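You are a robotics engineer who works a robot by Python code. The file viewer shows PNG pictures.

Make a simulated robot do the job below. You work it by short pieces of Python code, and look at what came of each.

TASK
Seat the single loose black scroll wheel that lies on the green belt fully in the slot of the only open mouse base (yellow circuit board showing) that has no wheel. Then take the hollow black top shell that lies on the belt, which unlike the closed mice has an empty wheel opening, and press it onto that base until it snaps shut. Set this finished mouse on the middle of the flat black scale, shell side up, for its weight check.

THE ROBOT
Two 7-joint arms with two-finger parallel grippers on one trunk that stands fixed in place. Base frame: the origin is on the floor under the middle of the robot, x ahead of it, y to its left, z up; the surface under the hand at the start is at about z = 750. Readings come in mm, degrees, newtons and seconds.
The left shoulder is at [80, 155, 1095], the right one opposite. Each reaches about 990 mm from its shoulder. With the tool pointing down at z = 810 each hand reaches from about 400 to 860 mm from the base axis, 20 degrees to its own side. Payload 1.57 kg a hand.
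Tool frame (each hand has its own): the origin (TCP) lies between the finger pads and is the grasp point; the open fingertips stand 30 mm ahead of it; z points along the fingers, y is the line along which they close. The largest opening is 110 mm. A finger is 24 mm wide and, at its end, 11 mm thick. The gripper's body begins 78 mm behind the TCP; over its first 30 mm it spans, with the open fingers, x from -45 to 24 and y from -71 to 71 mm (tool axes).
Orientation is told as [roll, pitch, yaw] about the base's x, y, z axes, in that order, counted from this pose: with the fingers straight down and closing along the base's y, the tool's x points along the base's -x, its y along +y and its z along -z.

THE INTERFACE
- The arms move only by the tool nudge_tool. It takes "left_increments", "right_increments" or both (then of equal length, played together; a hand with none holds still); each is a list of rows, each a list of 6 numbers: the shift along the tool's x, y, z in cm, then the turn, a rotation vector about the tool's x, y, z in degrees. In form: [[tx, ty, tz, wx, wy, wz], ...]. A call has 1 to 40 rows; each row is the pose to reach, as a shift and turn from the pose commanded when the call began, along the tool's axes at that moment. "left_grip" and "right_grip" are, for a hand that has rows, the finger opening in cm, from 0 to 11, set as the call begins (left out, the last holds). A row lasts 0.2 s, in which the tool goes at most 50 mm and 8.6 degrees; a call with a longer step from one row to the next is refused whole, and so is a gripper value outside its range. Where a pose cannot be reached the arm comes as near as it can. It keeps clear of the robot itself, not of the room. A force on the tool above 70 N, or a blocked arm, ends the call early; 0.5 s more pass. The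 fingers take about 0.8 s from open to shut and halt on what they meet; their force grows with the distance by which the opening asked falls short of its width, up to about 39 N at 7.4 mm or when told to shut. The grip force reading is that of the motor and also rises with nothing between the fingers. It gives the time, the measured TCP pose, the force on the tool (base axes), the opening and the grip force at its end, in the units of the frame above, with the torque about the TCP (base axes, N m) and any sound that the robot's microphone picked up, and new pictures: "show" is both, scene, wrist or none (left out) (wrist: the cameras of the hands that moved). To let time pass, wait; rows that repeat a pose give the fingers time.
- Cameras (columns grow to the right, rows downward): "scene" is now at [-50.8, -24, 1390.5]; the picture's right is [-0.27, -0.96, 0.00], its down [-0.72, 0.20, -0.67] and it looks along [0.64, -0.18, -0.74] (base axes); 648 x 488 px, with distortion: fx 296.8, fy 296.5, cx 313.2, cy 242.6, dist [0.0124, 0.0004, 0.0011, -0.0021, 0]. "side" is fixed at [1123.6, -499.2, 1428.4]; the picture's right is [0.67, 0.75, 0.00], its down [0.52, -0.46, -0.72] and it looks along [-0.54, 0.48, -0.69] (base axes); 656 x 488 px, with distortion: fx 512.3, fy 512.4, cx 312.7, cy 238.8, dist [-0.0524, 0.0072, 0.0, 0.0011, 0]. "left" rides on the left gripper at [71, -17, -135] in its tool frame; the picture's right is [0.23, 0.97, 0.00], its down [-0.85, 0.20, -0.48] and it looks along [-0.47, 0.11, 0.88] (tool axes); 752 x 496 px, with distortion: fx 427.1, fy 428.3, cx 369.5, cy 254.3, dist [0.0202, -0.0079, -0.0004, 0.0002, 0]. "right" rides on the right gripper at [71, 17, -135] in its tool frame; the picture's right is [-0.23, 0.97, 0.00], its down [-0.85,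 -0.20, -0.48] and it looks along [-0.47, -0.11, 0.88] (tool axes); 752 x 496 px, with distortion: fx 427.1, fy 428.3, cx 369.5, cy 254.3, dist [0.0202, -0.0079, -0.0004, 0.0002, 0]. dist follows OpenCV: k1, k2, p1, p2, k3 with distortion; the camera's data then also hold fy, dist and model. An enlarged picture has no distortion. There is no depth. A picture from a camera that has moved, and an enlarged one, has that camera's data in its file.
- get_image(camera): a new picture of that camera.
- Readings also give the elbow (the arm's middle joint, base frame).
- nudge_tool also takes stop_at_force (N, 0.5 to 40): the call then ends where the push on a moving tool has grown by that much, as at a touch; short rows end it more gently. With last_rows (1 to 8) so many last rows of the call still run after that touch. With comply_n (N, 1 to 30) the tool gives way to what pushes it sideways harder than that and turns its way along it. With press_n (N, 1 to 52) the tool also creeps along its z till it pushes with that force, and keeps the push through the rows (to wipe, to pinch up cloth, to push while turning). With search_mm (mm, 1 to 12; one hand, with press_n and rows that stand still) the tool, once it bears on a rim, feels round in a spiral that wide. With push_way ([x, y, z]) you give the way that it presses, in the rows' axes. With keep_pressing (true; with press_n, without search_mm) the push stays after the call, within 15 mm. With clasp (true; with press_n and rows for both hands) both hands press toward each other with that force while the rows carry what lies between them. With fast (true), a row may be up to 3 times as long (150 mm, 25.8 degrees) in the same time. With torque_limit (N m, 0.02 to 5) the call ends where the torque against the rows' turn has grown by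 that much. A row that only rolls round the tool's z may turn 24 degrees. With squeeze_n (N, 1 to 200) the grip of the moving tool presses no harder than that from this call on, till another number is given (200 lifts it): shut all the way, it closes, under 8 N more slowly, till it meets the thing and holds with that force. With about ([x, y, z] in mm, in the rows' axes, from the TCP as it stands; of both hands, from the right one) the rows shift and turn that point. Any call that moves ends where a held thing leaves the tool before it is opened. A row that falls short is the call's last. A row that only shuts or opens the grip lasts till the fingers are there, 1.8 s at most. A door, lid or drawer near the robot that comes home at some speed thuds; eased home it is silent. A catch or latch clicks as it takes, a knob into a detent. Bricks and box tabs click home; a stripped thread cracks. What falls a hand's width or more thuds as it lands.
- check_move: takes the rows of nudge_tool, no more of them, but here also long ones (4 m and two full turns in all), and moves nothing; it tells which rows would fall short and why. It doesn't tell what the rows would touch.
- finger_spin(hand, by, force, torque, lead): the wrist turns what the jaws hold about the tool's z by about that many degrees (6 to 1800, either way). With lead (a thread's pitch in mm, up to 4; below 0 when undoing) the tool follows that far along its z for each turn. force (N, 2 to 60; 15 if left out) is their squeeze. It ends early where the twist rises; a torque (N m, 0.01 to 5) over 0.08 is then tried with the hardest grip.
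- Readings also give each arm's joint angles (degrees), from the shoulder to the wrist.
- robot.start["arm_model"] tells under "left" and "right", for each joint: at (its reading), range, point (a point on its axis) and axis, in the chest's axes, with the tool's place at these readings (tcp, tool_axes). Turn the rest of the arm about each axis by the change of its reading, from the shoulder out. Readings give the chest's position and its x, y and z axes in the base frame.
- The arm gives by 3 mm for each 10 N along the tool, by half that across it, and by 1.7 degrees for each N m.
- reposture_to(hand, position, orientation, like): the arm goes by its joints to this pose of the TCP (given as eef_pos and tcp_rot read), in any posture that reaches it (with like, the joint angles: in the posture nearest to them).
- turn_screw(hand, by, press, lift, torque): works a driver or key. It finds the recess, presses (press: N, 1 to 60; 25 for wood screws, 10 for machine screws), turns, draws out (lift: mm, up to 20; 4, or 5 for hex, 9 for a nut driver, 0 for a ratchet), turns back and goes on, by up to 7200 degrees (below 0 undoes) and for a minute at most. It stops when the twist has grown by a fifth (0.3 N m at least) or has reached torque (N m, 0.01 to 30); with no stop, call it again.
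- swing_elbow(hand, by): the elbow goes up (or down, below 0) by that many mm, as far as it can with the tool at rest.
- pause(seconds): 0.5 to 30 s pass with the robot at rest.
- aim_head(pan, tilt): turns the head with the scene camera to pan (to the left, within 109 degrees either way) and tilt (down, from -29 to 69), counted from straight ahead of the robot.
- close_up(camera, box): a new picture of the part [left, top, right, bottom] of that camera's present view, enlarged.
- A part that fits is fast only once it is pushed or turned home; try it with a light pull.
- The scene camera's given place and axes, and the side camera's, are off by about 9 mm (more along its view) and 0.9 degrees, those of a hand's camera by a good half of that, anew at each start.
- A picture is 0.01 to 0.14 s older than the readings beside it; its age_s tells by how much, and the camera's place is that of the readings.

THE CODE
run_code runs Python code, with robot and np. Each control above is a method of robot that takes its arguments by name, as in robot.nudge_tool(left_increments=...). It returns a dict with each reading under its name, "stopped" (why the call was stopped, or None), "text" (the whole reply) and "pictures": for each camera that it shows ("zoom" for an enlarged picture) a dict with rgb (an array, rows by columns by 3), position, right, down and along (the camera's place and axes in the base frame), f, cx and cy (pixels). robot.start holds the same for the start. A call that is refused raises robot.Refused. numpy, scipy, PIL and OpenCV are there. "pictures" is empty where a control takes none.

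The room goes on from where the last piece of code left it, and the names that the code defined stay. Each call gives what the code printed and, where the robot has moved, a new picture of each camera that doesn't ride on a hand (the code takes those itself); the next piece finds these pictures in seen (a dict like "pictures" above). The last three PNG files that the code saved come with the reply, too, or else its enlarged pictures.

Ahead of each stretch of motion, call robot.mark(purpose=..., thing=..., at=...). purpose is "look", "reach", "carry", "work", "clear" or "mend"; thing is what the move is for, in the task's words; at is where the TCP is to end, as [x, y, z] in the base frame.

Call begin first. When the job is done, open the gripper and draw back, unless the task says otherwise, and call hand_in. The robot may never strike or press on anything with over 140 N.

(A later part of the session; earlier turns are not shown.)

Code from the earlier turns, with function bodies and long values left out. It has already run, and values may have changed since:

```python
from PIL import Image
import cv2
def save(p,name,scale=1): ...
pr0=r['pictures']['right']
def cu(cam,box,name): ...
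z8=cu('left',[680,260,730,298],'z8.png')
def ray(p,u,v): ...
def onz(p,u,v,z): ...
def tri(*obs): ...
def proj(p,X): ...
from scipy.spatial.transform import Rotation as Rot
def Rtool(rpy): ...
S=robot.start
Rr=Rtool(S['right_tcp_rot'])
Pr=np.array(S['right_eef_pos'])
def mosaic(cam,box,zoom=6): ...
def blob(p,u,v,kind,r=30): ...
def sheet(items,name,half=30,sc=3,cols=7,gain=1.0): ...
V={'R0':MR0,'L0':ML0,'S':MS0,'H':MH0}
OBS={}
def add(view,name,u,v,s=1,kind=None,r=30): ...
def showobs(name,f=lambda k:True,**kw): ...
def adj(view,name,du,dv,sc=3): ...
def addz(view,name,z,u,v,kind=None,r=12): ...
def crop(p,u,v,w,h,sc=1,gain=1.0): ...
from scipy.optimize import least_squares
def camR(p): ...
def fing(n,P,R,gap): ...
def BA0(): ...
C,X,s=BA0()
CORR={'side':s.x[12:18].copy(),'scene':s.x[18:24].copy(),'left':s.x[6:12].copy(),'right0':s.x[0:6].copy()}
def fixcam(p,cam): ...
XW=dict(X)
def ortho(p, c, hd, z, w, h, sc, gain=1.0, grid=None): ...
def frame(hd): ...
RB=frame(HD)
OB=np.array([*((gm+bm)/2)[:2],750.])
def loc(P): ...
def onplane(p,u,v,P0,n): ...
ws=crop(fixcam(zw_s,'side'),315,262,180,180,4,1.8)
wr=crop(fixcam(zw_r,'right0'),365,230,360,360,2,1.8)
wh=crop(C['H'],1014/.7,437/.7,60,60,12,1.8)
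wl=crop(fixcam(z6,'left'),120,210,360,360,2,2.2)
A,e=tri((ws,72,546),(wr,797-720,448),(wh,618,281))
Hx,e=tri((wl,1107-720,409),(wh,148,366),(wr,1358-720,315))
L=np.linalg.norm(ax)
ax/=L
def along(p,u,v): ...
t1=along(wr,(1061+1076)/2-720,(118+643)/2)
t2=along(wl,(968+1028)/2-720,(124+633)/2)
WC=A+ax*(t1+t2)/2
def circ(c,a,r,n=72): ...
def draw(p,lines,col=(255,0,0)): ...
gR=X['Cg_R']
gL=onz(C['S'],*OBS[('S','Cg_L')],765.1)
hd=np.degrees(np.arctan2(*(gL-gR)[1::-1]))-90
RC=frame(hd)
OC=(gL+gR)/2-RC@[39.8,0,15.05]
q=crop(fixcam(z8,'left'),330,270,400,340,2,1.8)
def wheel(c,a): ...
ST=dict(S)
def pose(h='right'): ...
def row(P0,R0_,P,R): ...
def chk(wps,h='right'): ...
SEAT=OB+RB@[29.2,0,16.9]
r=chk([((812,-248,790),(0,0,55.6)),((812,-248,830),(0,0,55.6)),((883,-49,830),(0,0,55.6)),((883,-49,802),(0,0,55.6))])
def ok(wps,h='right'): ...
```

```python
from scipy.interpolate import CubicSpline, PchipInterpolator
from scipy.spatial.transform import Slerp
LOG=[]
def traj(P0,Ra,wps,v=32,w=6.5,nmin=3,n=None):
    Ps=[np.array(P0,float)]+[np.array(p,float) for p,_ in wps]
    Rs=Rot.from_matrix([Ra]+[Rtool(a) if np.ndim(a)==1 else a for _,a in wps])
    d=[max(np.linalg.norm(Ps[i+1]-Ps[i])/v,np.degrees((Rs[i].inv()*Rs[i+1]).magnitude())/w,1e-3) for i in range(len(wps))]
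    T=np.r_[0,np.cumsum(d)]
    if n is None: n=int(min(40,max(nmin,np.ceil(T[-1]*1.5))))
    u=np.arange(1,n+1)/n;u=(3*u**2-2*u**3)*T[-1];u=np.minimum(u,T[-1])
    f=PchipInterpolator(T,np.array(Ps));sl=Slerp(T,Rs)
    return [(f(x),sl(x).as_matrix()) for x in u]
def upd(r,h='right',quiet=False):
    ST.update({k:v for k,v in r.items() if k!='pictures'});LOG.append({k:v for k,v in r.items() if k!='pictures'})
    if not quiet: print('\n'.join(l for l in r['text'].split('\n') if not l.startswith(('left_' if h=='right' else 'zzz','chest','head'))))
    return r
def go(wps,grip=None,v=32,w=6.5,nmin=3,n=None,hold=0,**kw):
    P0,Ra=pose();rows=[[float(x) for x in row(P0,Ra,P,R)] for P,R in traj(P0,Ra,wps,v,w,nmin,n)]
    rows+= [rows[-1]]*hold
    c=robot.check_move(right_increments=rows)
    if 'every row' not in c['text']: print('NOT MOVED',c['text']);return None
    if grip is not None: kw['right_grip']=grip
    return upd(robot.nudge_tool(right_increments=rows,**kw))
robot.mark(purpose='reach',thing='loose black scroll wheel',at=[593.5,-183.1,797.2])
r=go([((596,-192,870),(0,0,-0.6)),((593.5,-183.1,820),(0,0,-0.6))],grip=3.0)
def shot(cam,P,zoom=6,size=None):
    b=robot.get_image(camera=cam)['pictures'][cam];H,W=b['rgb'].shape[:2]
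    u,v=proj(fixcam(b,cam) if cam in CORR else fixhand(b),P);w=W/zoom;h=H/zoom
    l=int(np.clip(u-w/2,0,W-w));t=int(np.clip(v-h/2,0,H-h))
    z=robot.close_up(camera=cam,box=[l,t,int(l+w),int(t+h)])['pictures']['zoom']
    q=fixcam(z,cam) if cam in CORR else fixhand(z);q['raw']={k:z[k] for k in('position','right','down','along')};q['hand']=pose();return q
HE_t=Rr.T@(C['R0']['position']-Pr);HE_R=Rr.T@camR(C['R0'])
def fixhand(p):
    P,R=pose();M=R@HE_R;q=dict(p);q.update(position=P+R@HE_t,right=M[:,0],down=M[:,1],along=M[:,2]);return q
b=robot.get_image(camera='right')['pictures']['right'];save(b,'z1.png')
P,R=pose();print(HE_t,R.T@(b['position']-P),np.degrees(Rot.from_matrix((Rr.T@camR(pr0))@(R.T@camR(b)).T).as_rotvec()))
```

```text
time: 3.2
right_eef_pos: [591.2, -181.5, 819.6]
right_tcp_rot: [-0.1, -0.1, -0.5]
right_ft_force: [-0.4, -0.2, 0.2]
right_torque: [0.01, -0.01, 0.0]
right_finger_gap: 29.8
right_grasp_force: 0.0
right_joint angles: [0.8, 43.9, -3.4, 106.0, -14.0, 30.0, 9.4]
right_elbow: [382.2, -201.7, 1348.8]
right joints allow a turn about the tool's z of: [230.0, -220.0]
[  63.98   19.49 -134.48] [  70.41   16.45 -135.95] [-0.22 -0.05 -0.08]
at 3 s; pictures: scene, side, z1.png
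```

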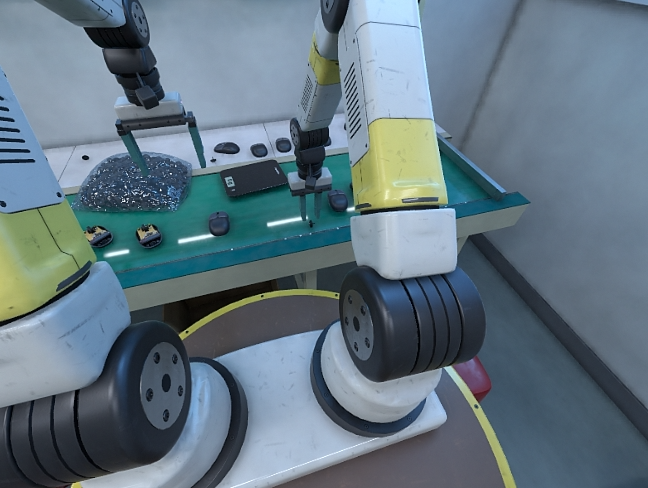

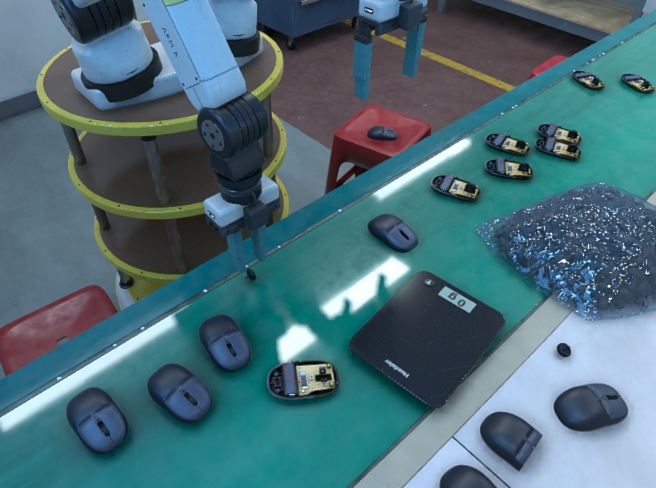

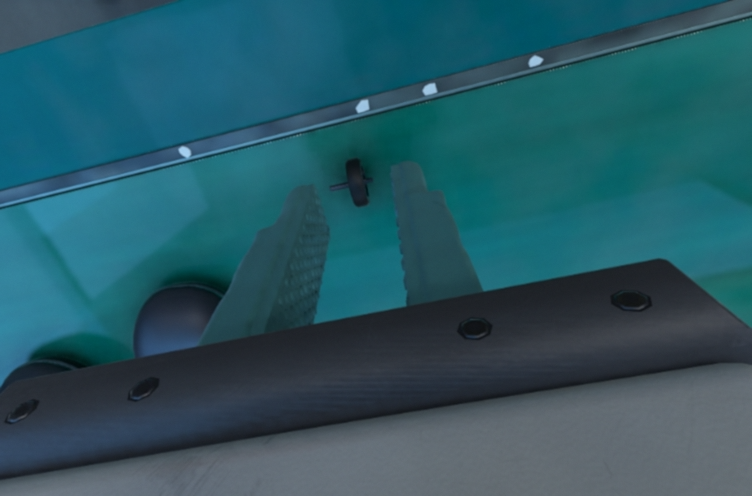

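```python
def fingers(P,R,gap):
    L=[]
    for s_ in(1,-1):
        y=s_*(gap/2+0.6)
        L.append([P+R@np.array(q) for q in[(11.7,y,10),(11.7,y,30),(-11.7,y,30),(-11.7,y,10)]])
    return L
P,R=pose();tip=P+R@[0,0,35]
a1=shot('side',tip);a2=shot('scene',tip);a3=shot('right',P+R@[0,0,45])
MR1=mosaic('right',[160,40,560,260])
def around(p,P,w,h,sc,gain=1.4):
    u,v=proj(p,P);return crop(p,u,v,w,h,sc,gain)
b1=around(a1,tip,230,230,3);b2=around(a2,tip,138,138,5)
Ls=fingers(P,R,30)+wheel(WC,ax)
Image.fromarray(np.hstack([draw(b1,Ls)['rgb'],draw(b2,Ls)['rgb']])).save('z1.png')
save(draw(crop(a3,376,248,752,496,1.5,1.5),Ls),'z2.png');save(MR1,'z3.png',0.5)
for n in['c5','c6']:
    for p in(a1,a2):
        uv=proj(p,XW[n]);print(n,np.array(blob(p,*uv,'white',22))-uv)
```

```text
c5 [ 2.9  -1.97]
c5 [ 0.32 -0.09]
c6 [-2.7  -6.27]
c6 [0.05 0.02]
at 3 s; pictures: z1.png, z2.png, z3.png
```

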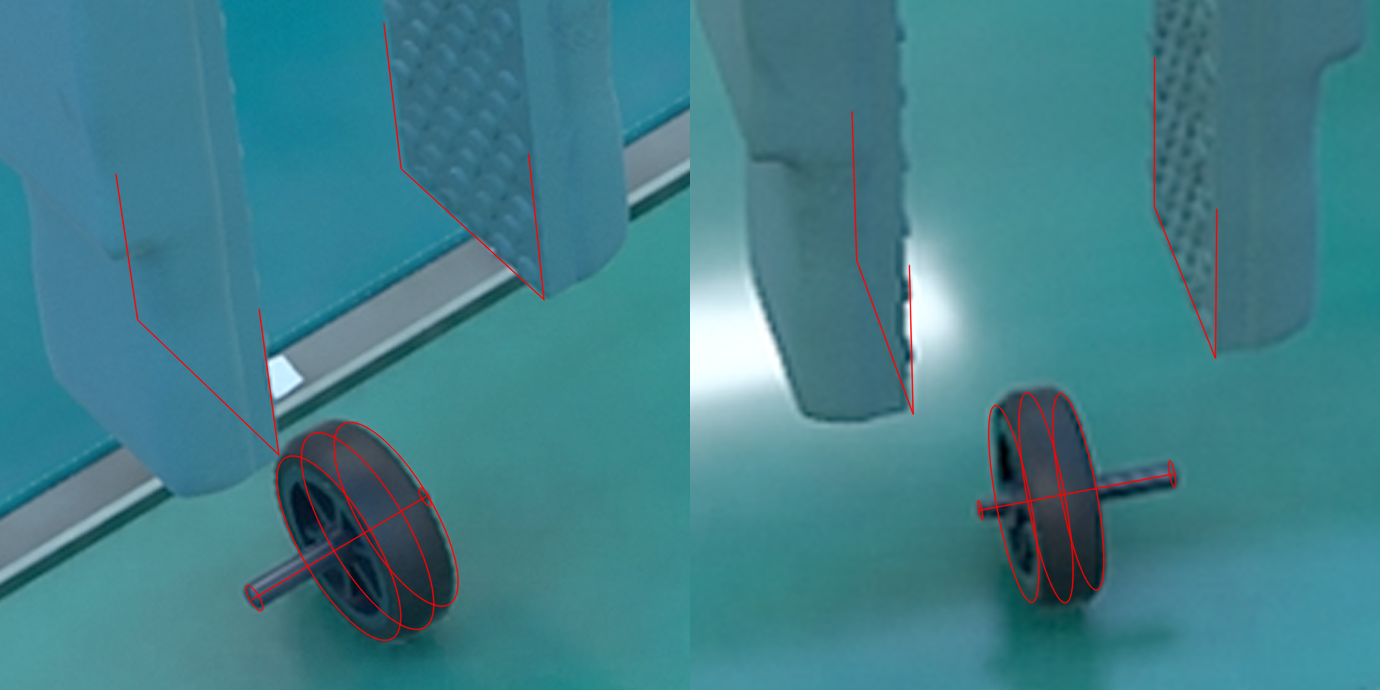

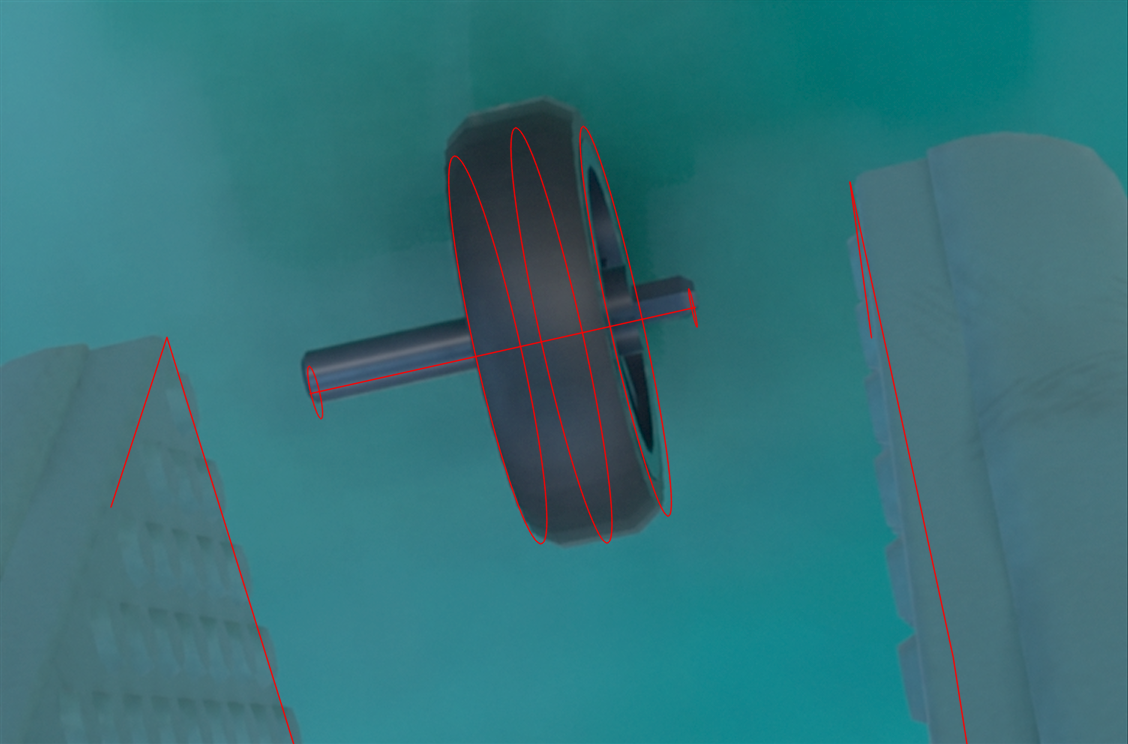

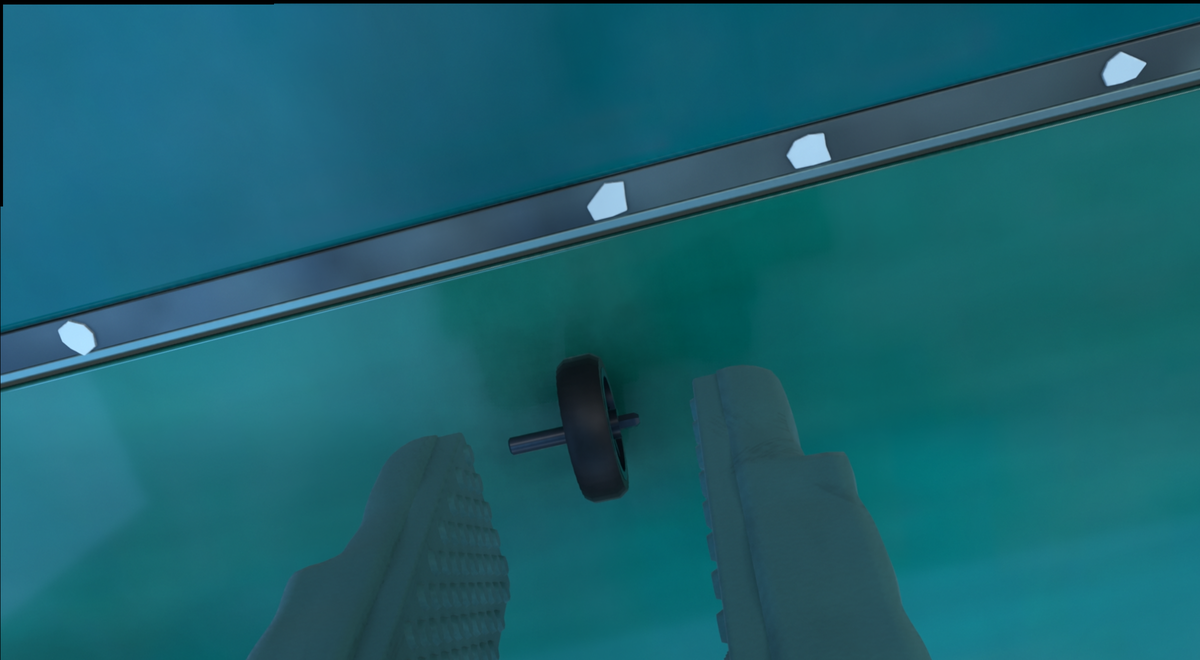

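```python
def ftool(n,gap): return np.array([11.7 if n[1]=='p' else -11.7,(gap/2+0.8)*(1 if n[0]=='+' else -1),30])
def fitT(obs,gap):
    P,R=pose()
    f=lambda t:np.concatenate([proj(p,P+t+R@ftool(n,gap))-[u,v] for p,n,u,v in obs])
    s=least_squares(f,np.zeros(3));print('offset',s.x,'res',s.fun);return s.x
dT=fitT([(b1,'+p',401,166),(b1,'+m',546,298),(b1,'-m',277,452),(b2,'+p',218,406),(b2,'-p',526,350),(b2,'-m',463,203)],30)
tgt=WC+[0,0,36.3]-dT
print(tgt)
robot.mark(purpose='reach',thing='loose black scroll wheel',at=[float(x) for x in tgt])
r=go([(tgt,(0,0,-0.6))],grip=1.6,v=8)
P,R=pose();tip=P+R@[0,0,32]
a1=shot('side',tip);a2=shot('scene',tip);a3=shot('right',P+R@[0,0,38])
b1=around(a1,tip,172,172,4);b2=around(a2,tip,98.3,98.3,7)
Ls=fingers(P+dT,R,16.4)+wheel(WC,ax)
Image.fromarray(np.hstack([draw(b1,Ls)['rgb'],draw(b2,Ls)['rgb']])).save('z1.png')
save(draw(crop(a3,376,248,752,496,1.5,1.5),fingers(P,R,16.4)+wheel(WC-dT,ax)),'z2.png')
```

```text
offset [ 0.28 -0.01  0.52] res [ 2.56 -0.72  0.42 -2.03  0.86  1.47  1.95  2.3   0.22  1.64  1.96 -3.18]
[ 593.18 -183.09  796.65]
time: 4.5
right_eef_pos: [593.2, -183.8, 797.5]
right_tcp_rot: [-0.1, 0.0, -0.5]
right_ft_force: [-0.2, 0.5, -0.3]
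right_torque: [0.0, 0.0, 0.03]
right_finger_gap: 15.9
right_grasp_force: 0.0
right_joint angles: [1.2, 46.8, -3.7, 105.0, -14.2, 28.1, 9.3]
right_elbow: [392.3, -202.4, 1337.7]
right joints allow a turn about the tool's z of: [230.0, -220.0]
at 5 s; pictures: scene, side, z1.png, z2.png
```

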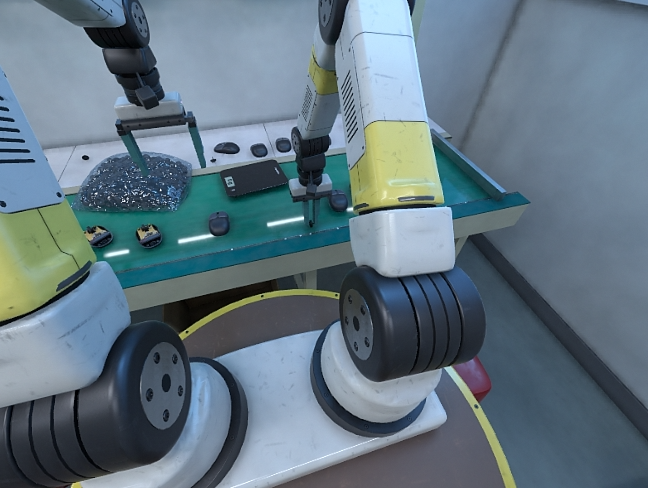

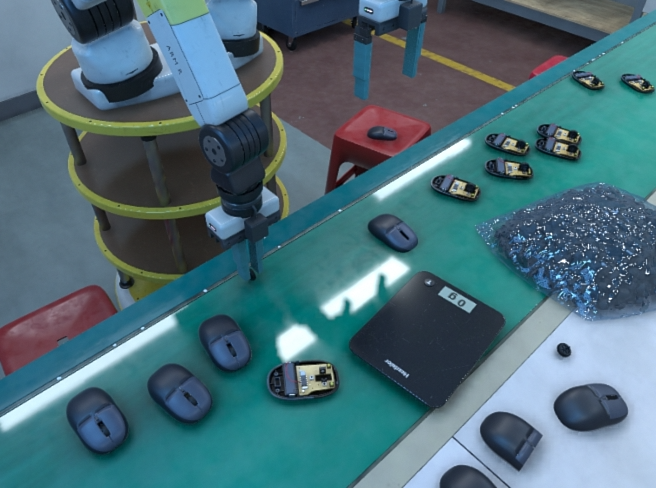

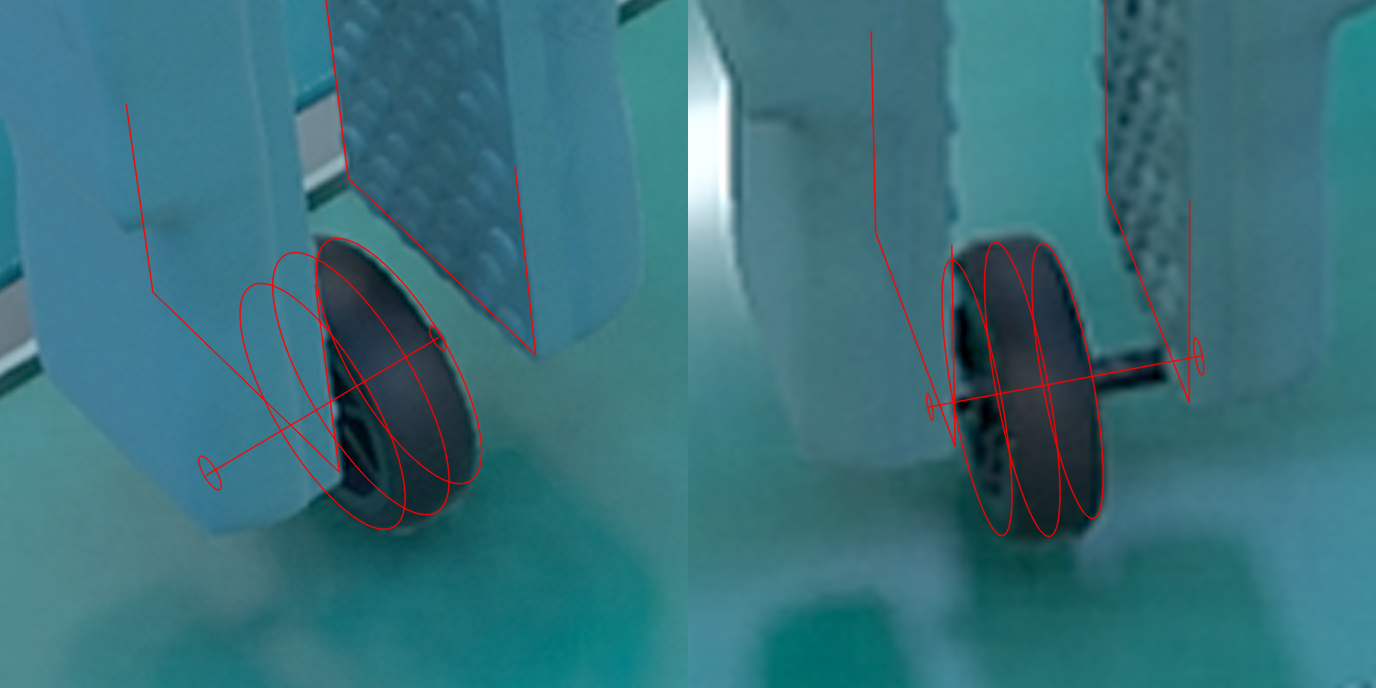

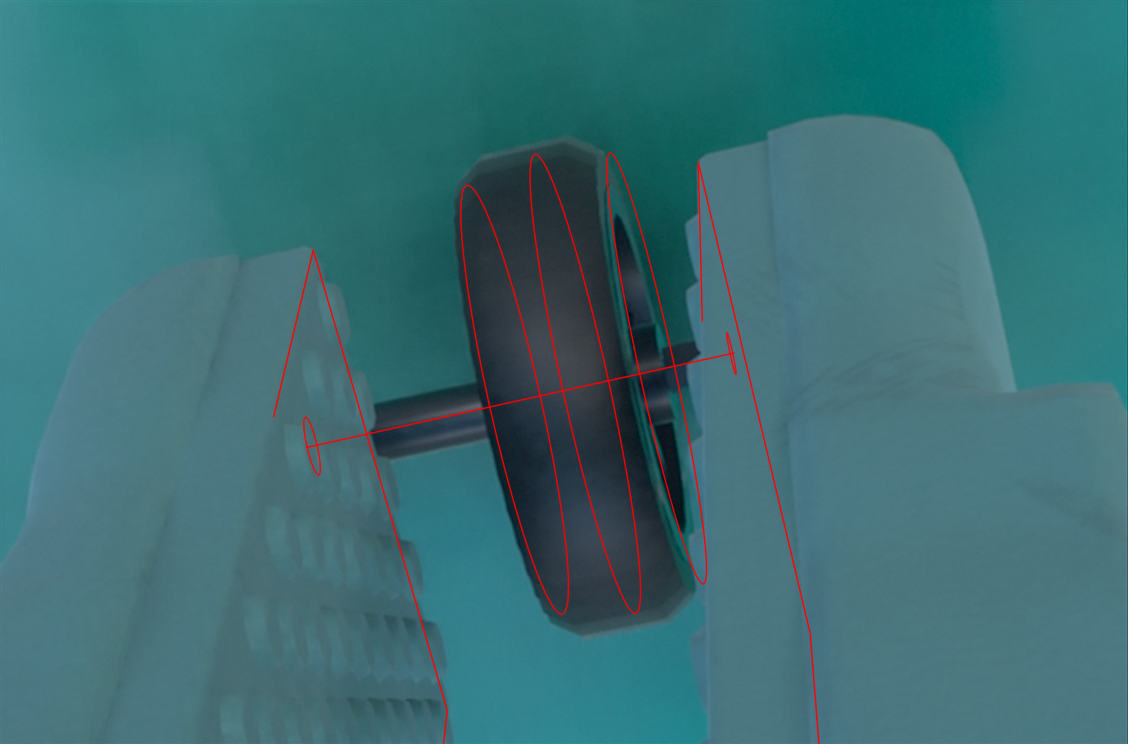

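```python
dT=fitT([(b1,'+p',349,186),(b1,'+m',539,360),(b1,'-m',340,481),(b2,'+p',265,456),(b2,'-p',502,407),(b2,'-m',417,200)],16)
P,R=pose();print('wheel in tool',R.T@(WC-P-dT))
a3_before=a3
robot.mark(purpose='reach',thing='loose black scroll wheel',at=[593.3,-183.3,797.2])
r=upd(robot.nudge_tool(right_increments=[[0]*6],right_grip=0,squeeze_n=16))
P,R=pose()
a1=shot('side',tip);a2=shot('scene',tip);a3=shot('right',P+R@[0,0,38])
b1=around(a1,tip,172,172,4);b2=around(a2,tip,98.3,98.3,7)
Ls=wheel(WC,ax)
Image.fromarray(np.hstack([draw(b1,Ls)['rgb'],draw(b2,Ls)['rgb']])).save('z1.png')
save(crop(a3,376,248,752,496,1.5,1.5),'z2.png')
```

```text
offset [ 0.31  0.04 -0.35] res [ 0.35 -0.51 -2.2   2.24  0.61 -1.32  0.99 -1.81 -2.16  3.21 -0.11 -1.69]
wheel in tool [ 0.05  0.72 36.28]
time: 5.7
right_eef_pos: [593.3, -183.5, 798.1]
right_tcp_rot: [0.4, -0.1, -0.6]
right_ft_force: [-0.2, 0.5, 1.7]
right_mean force: [0.13, -0.12, 0.17]
right_torque: [0.04, -0.03, 0.0]
right_finger_gap: 5.7
right_grasp_force: 21.5
right_joint angles: [1.9, 46.7, -3.1, 104.9, -13.9, 28.1, 8.7]
right_elbow: [391.9, -205.8, 1331.0]
right joints allow a turn about the tool's z of: [230.0, -220.0]
at 6 s; pictures: scene, side, z1.png, z2.png
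```

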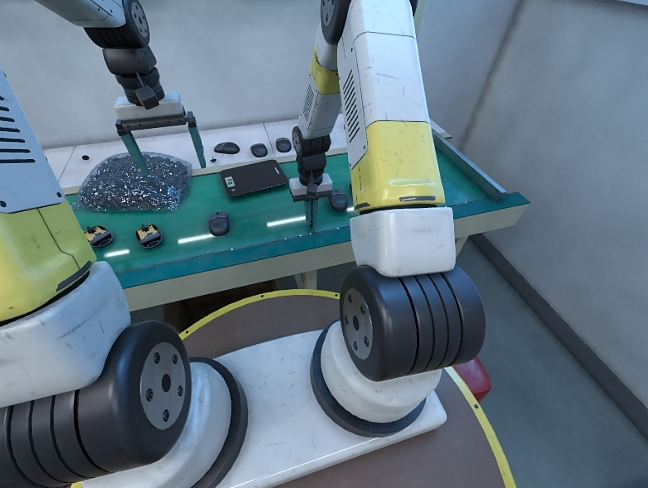

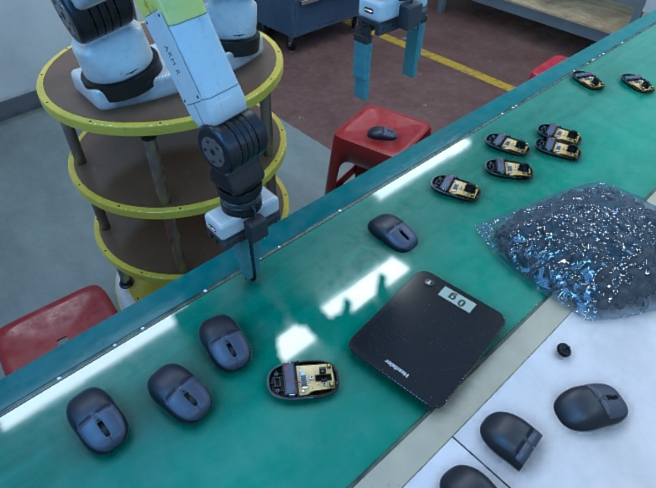

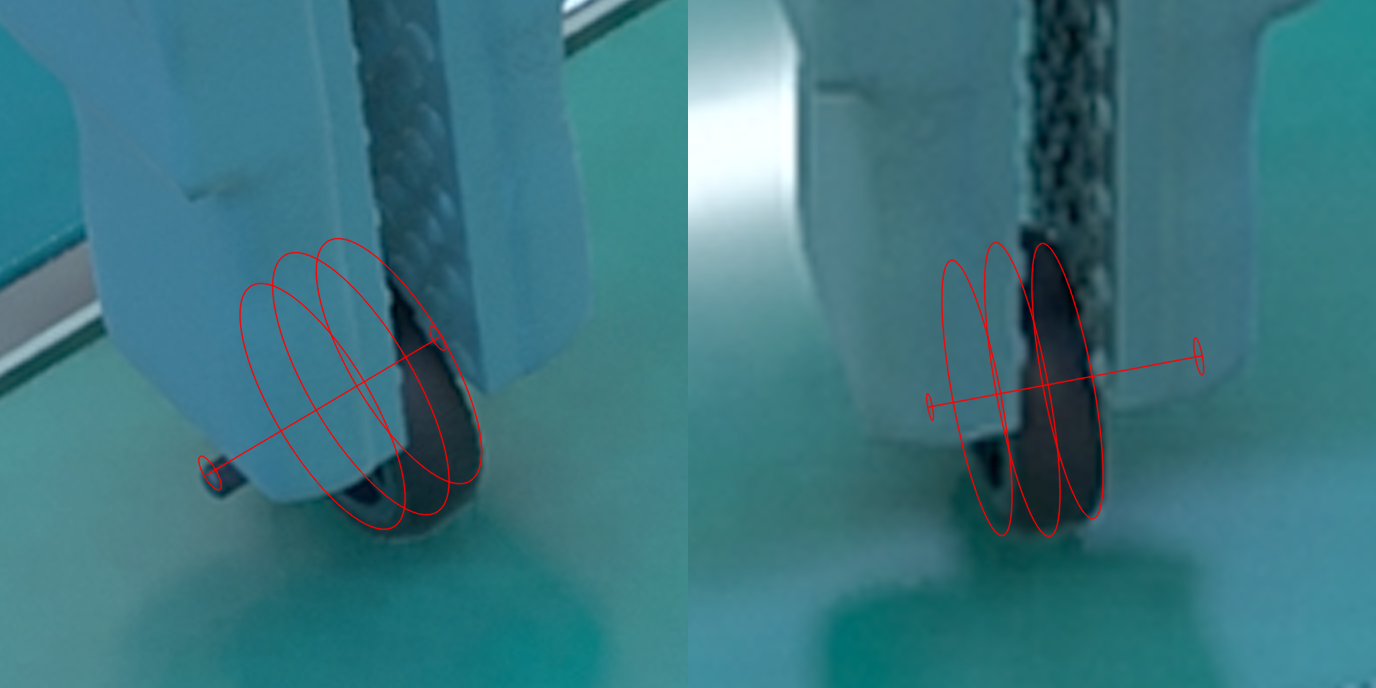

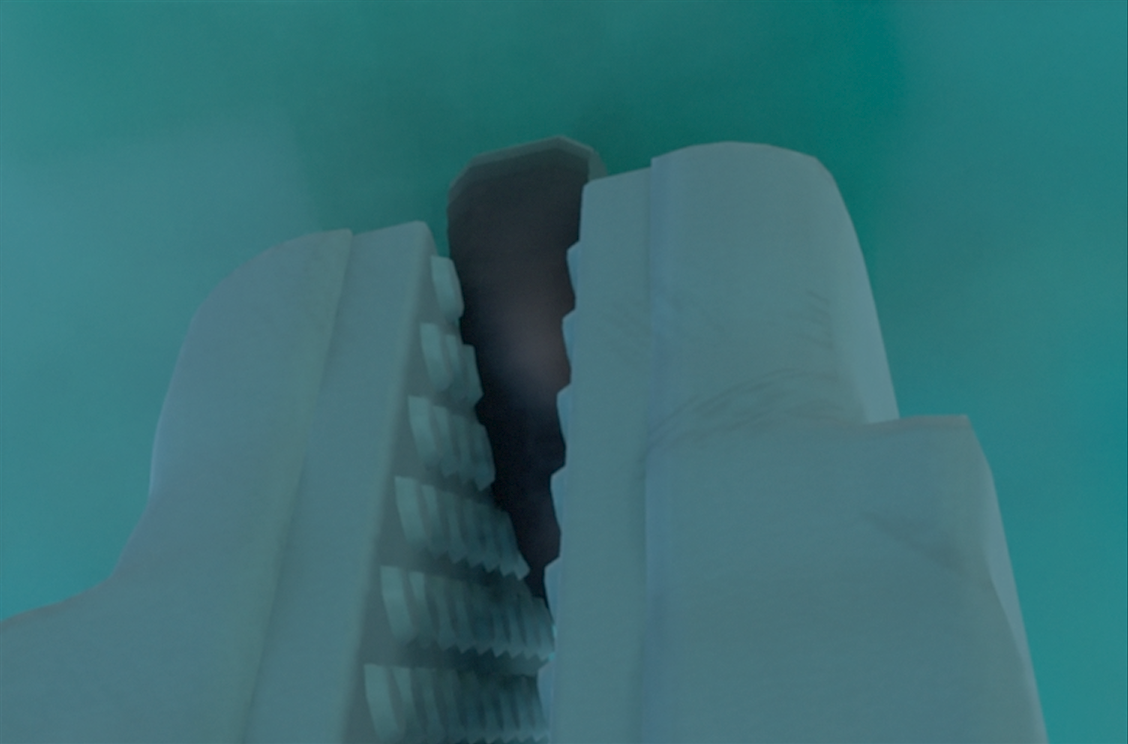

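```python
a3_grip=a3
AW=(0,-10,55.6);RW=Rtool(AW)
hov=SEAT+RB@[0,-2.8,0]+[0,0,19]-RW[:,2]*36.3
robot.mark(purpose='carry',thing='scroll wheel to the slot of the open mouse base',at=[float(x) for x in hov])
ST['right_eef_pos']=[593.4,-183.6,797.4];ST['right_tcp_rot']=[0.0,-0.05,-0.55]
r=go([((598,-184,830),(0,-0.5,1)),((700,-203,860),(0,-6,28)),(hov+[-8,1,20],(0,-10,54)),(hov,AW)],v=30)
def look(Pt,ws_=230,wh_=138,Ls=None):
    global a1,a2,a3,b1,b2,b3
    P,R=pose()
    a1=shot('side',Pt);a2=shot('scene',Pt);a3=shot('right',Pt,zoom=4)
    b1=around(a1,Pt,ws_,ws_,690/ws_+1e-9);b2=around(a2,Pt,wh_,wh_,690/wh_+1e-9);b3=crop(a3,376,248,752,496,1.5,1.4)
    Ls=Ls or []
    Image.fromarray(np.hstack([draw(b1,Ls)['rgb'],draw(b2,Ls)['rgb']])).save('z1.png');save(b3,'z2.png')
P,R=pose();look(SEAT+[0,0,10],Ls=wheel(P+R[:,2]*36.3,R[:,1]))
```

```text
time: 9.9
right_eef_pos: [828.8, -231.9, 823.0]
right_tcp_rot: [-0.3, -10.2, 55.4]
right_ft_force: [0.6, 0.1, 0.7]
right_torque: [0.0, 0.0, 0.0]
right_finger_gap: 5.5
right_grasp_force: 16.3
right_joint angles: [14.6, 74.7, 19.2, 36.3, -20.2, 64.5, -58.4]
right_elbow: [459.8, -248.9, 1150.2]
right joints allow a turn about the tool's z of: [240.0, -120.0]
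at 10 s; pictures: scene, side, z1.png, z2.png
```

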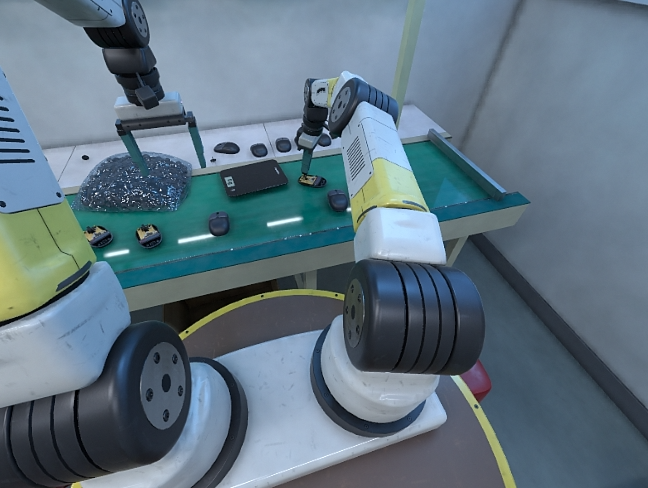

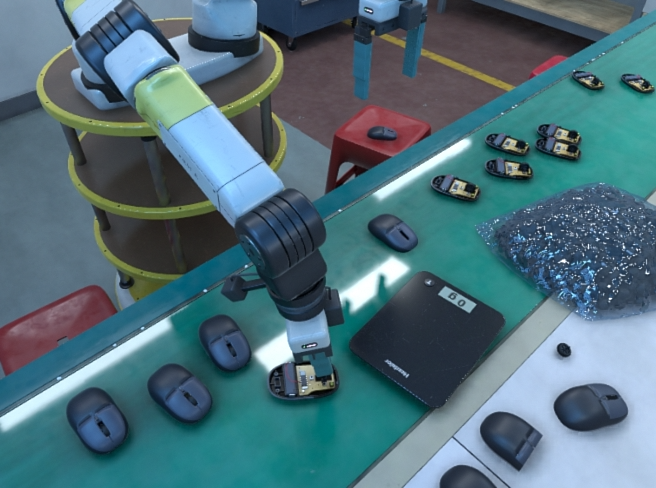

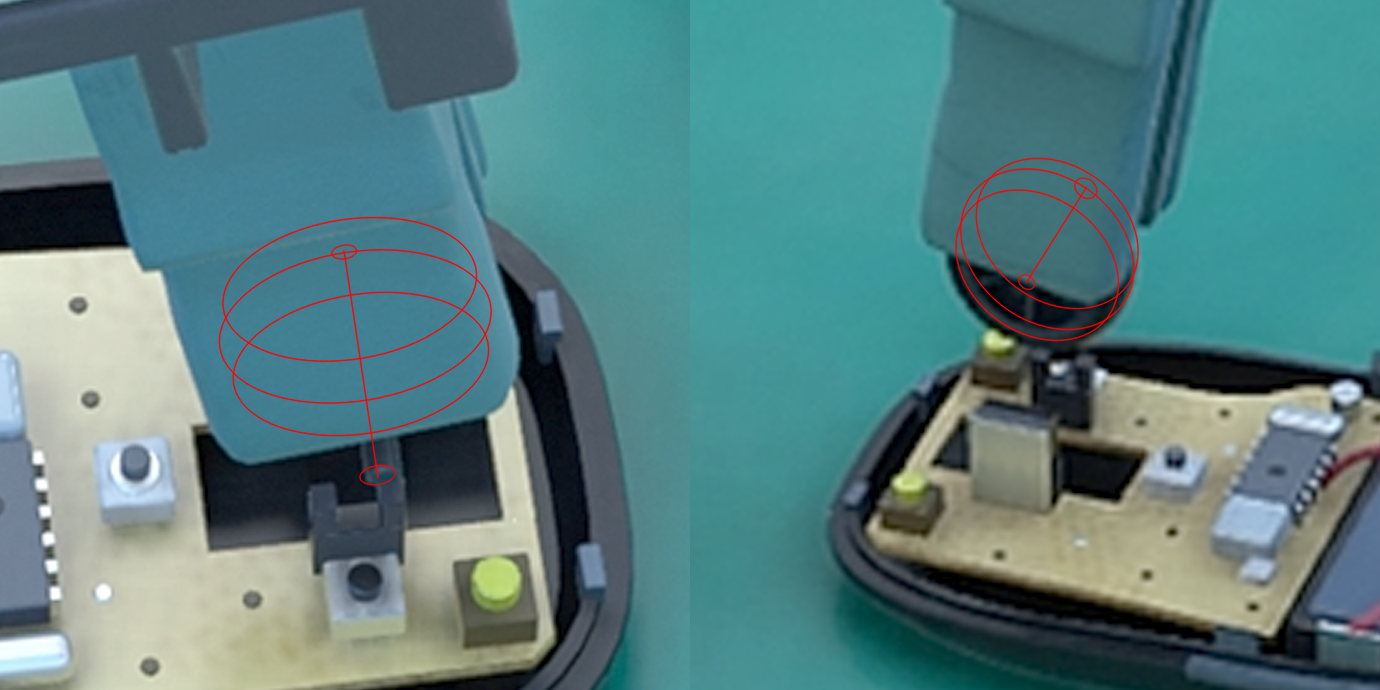

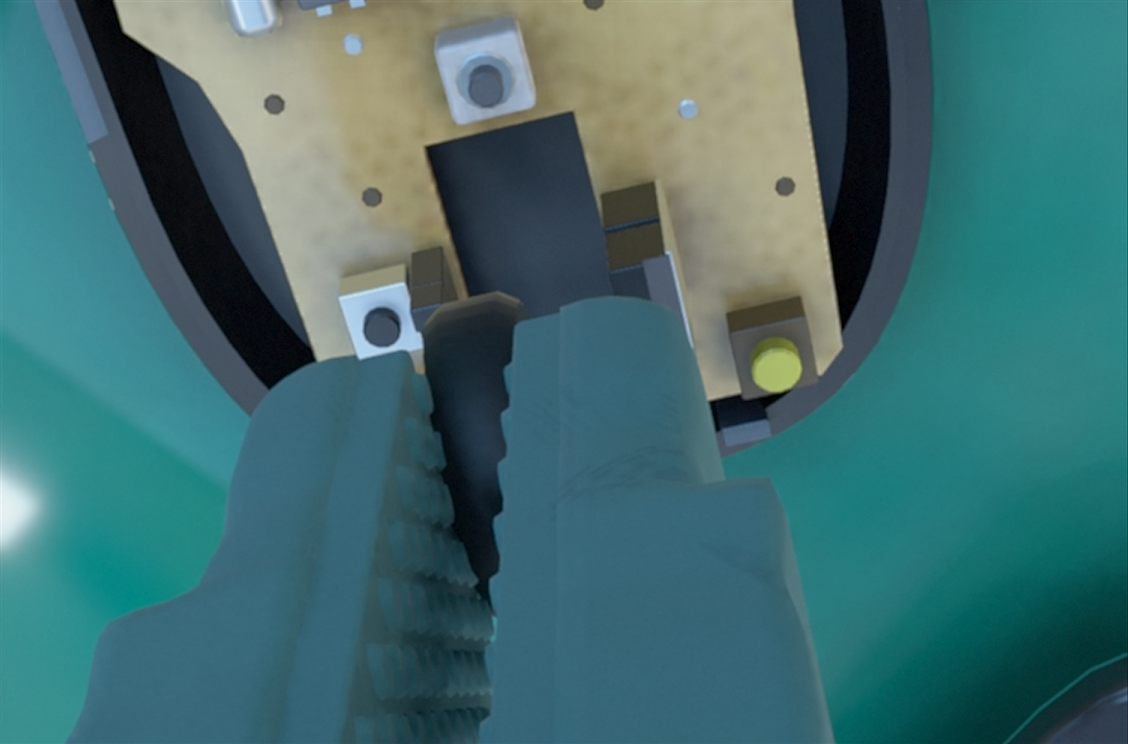

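```python
for n in['h7','w1','w2']: XW[n]=onz(C['S'],*OBS[('S',n)],759.85)
BM={n:loc(XW[n]) for n in['h1','h2','h3','h4','h5','h6','h7','w1','w2','bL','bR','gL','gR']}
MR2=mosaic('right',[230,20,480,230]);MR2f=fixhand(MR2);H2=pose()
V['R2']=MR2f
save(draw(MR2f,[circ(XW[n],np.array([0,0,1.]),1) for n in BM]),'z1.png',0.9)
a3=shot('right',P+R@[0,0,38])
def same(p,ref,sc=1.5,gain=1.5):
    k=ref['f']/p['f'];u=p['cx']+(376-ref['cx'])/k;v=p['cy']+(248-ref['cy'])/k
    return crop(p,u,v,752/k,496/k,sc*k+1e-9,gain)
q1=crop(a3_grip,350,170,240,240,2.8,1.6);q2=crop(same(a3,a3_grip,1,1),350,170,240,240,2.8,1.6)
Image.fromarray(np.hstack([q1['rgb'],q2['rgb']])).save('z2.png')
Wc=P+R[:,2]*36.3
e1=around(a1,Wc-R[:,1]*13.8,86,86,8,1.8);e2=around(a2,Wc+[0,0,-4],57.4,57.4,12,2.4)
Image.fromarray(np.hstack([e1['rgb'],e2['rgb']])).save('z3.png')
```

```text
at 10 s; pictures: z1.png, z2.png, z3.png
```

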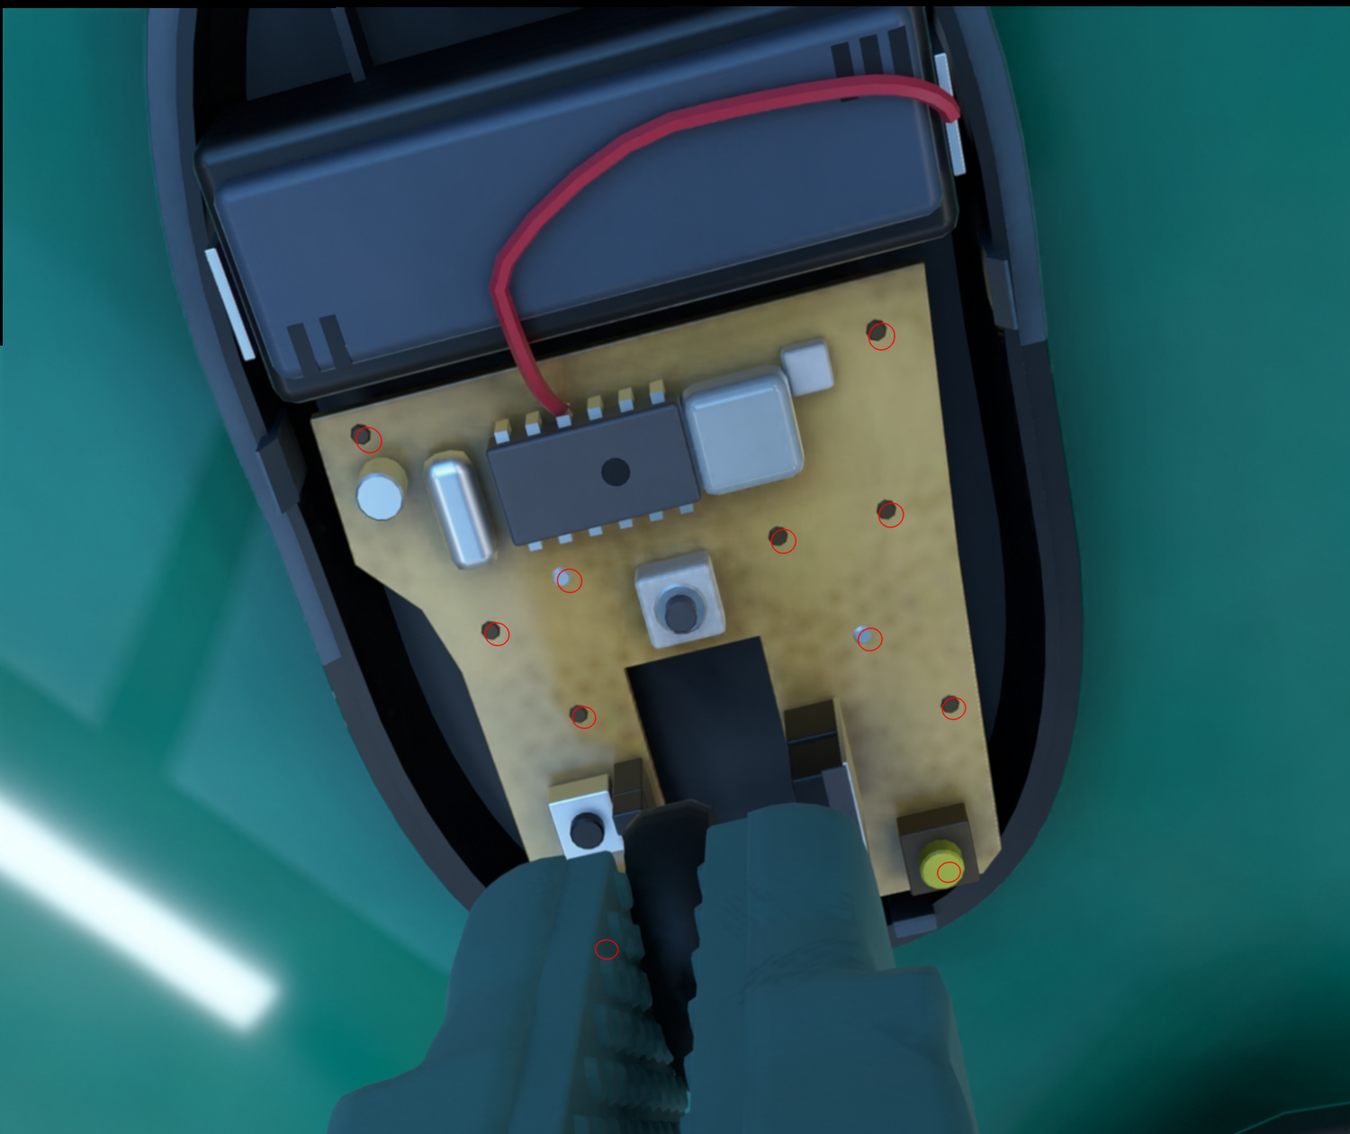

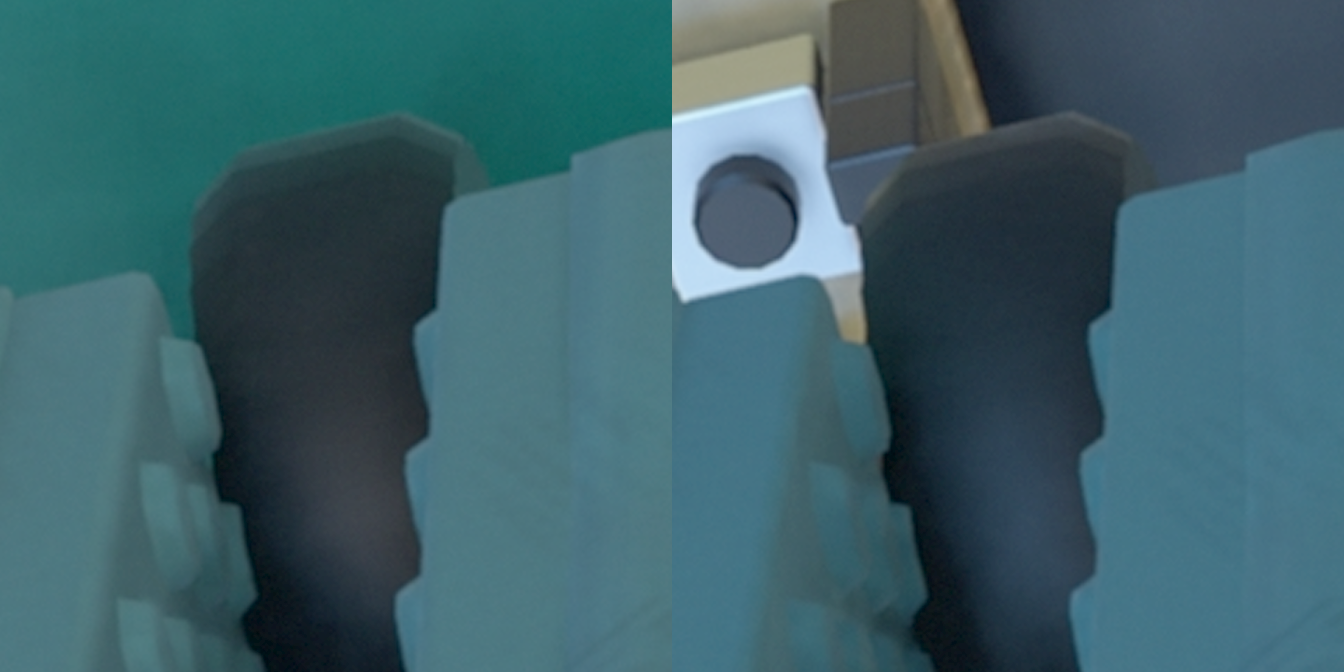

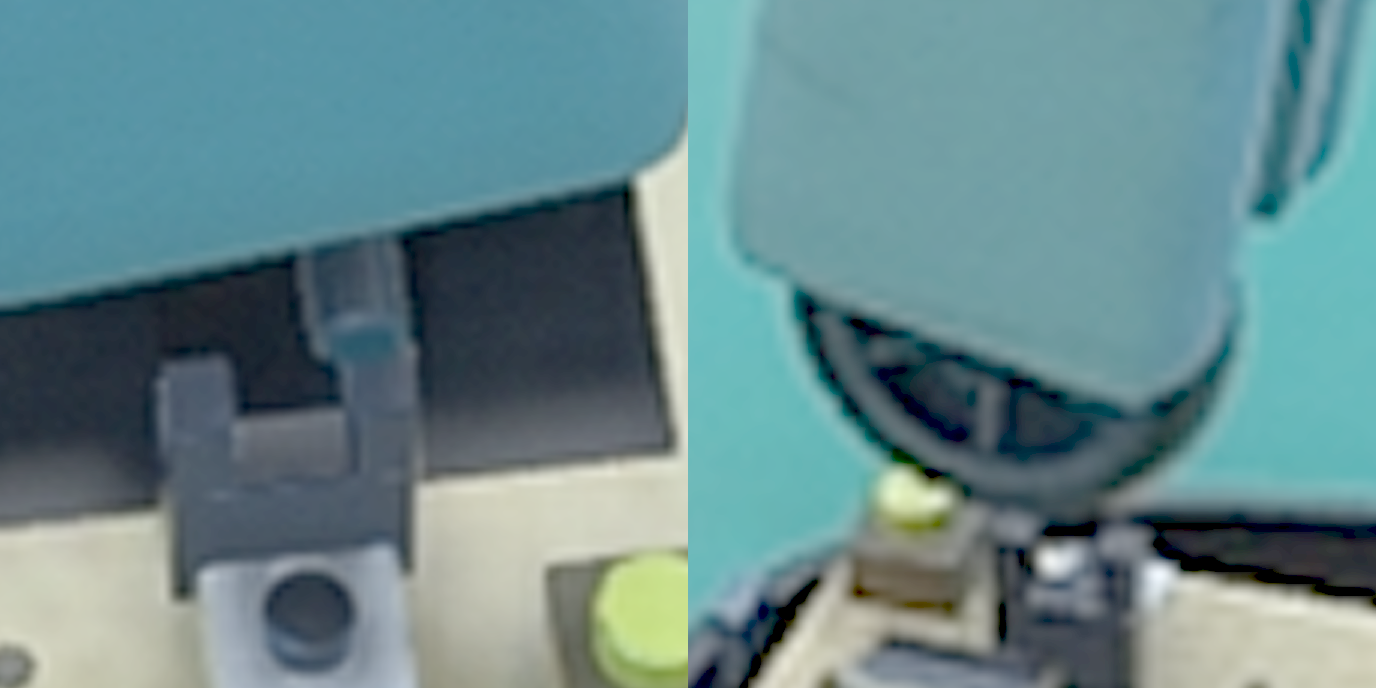

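```python
def W_(l): return OB+RB@np.array(l,float)
def detect(p,names,r,pre=(0,0),Wf=None):
    out={};H,W=p['rgb'].shape[:2];Wf=Wf or W_
    for n in names:
        uv=proj(p,Wf(BM[n]))+pre
        if r<uv[0]<W-r and r<uv[1]<H-r:
            try: out[n]=np.array(blob(p,*uv,'dark',r))
            except Exception as e: pass
    return out
def reg2d(p,names,r,pre=(0,0)):
    d=detect(p,names,r,pre);e=np.array([d[n]-proj(p,W_(BM[n])) for n in d]);m=np.median(e,0);print('shift',m,'spread',np.abs(e-m).max(0));return m
def shifted(p,m):
    q=dict(p);q['cx']=p['cx']+m[0];q['cy']=p['cy']+m[1];return q
def withpose(p,P,R):
    M=R@HE_R;q=dict(p);q.update(position=P+R@HE_t,right=M[:,0],down=M[:,1],along=M[:,2]);return q
def pnp(p,d,P,R,Xf=None,sp=0.5,sr=0.25,st=2):
    Xf=Xf or (lambda n:W_(BM[n]))
    def pr(x): return P+x[:3],Rot.from_rotvec(np.radians(x[3:])).as_matrix()@R
    f=lambda x:np.r_[np.concatenate([(proj(withpose(p,*pr(x)),Xf(n))-d[n])/sp for n in d]),x[:3]/st,x[3:]/sr]
    s=least_squares(f,np.zeros(6),loss='soft_l1');print('pnp',s.x,'res px',s.fun[:-6]*sp);return pr(s.x)
HN=['h1','h2','h3','h4','h5','h6','h7']
d=detect(MR2f,HN,26,(-6,-4));P2,R2=pnp(MR2f,d,*H2,sp=0.8)
print('tcp local',loc(P2),'wheel local',loc(P2+R2[:,2]*36.3),'axis',RB.T@R2[:,1])
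ms=reg2d(a1,['h1','h2','h3','h5','h6','h7'],8);mh=reg2d(a2,['h1','h2','h4','h5','h6'],6)
hq=withpose(q2,P2,R2);se=shifted(e1,ms);he=shifted(e2,mh)
Ls=wheel(P2+R2[:,2]*36.3,R2[:,1])+fingers(P2,R2,5.9)
Image.fromarray(np.hstack([draw(se,Ls)['rgb'],draw(he,Ls)['rgb']])).save('z1.png')
qb=crop(a3_before,370,250,384,384,1.75,1.6);Pb,Rb=a3_before['hand']
Image.fromarray(np.hstack([draw(qb,wheel(Pb+Rb@[0.05,0.72,36.28],Rb[:,1])+fingers(Pb,Rb,16.4))['rgb'],draw(hq,Ls)['rgb']])).save('z2.png')
```

```text
pnp [ 0.22  0.82 -0.66 -0.02  0.01 -0.09] res px [ 0.06 -0.17 -0.05  0.04  0.35 -0.03  0.01  0.12 -0.6  -0.16 -0.15 -0.31
  0.27  0.59]
tcp local [23.61 -4.3  72.34] wheel local [30.02 -4.53 36.62] axis [ 0.01  1.   -0.01]
shift [-0.16  0.14] spread [0.19 0.25]
shift [-0.33  0.06] spread [4.58 5.53]
at 10 s; pictures: z1.png, z2.png
```

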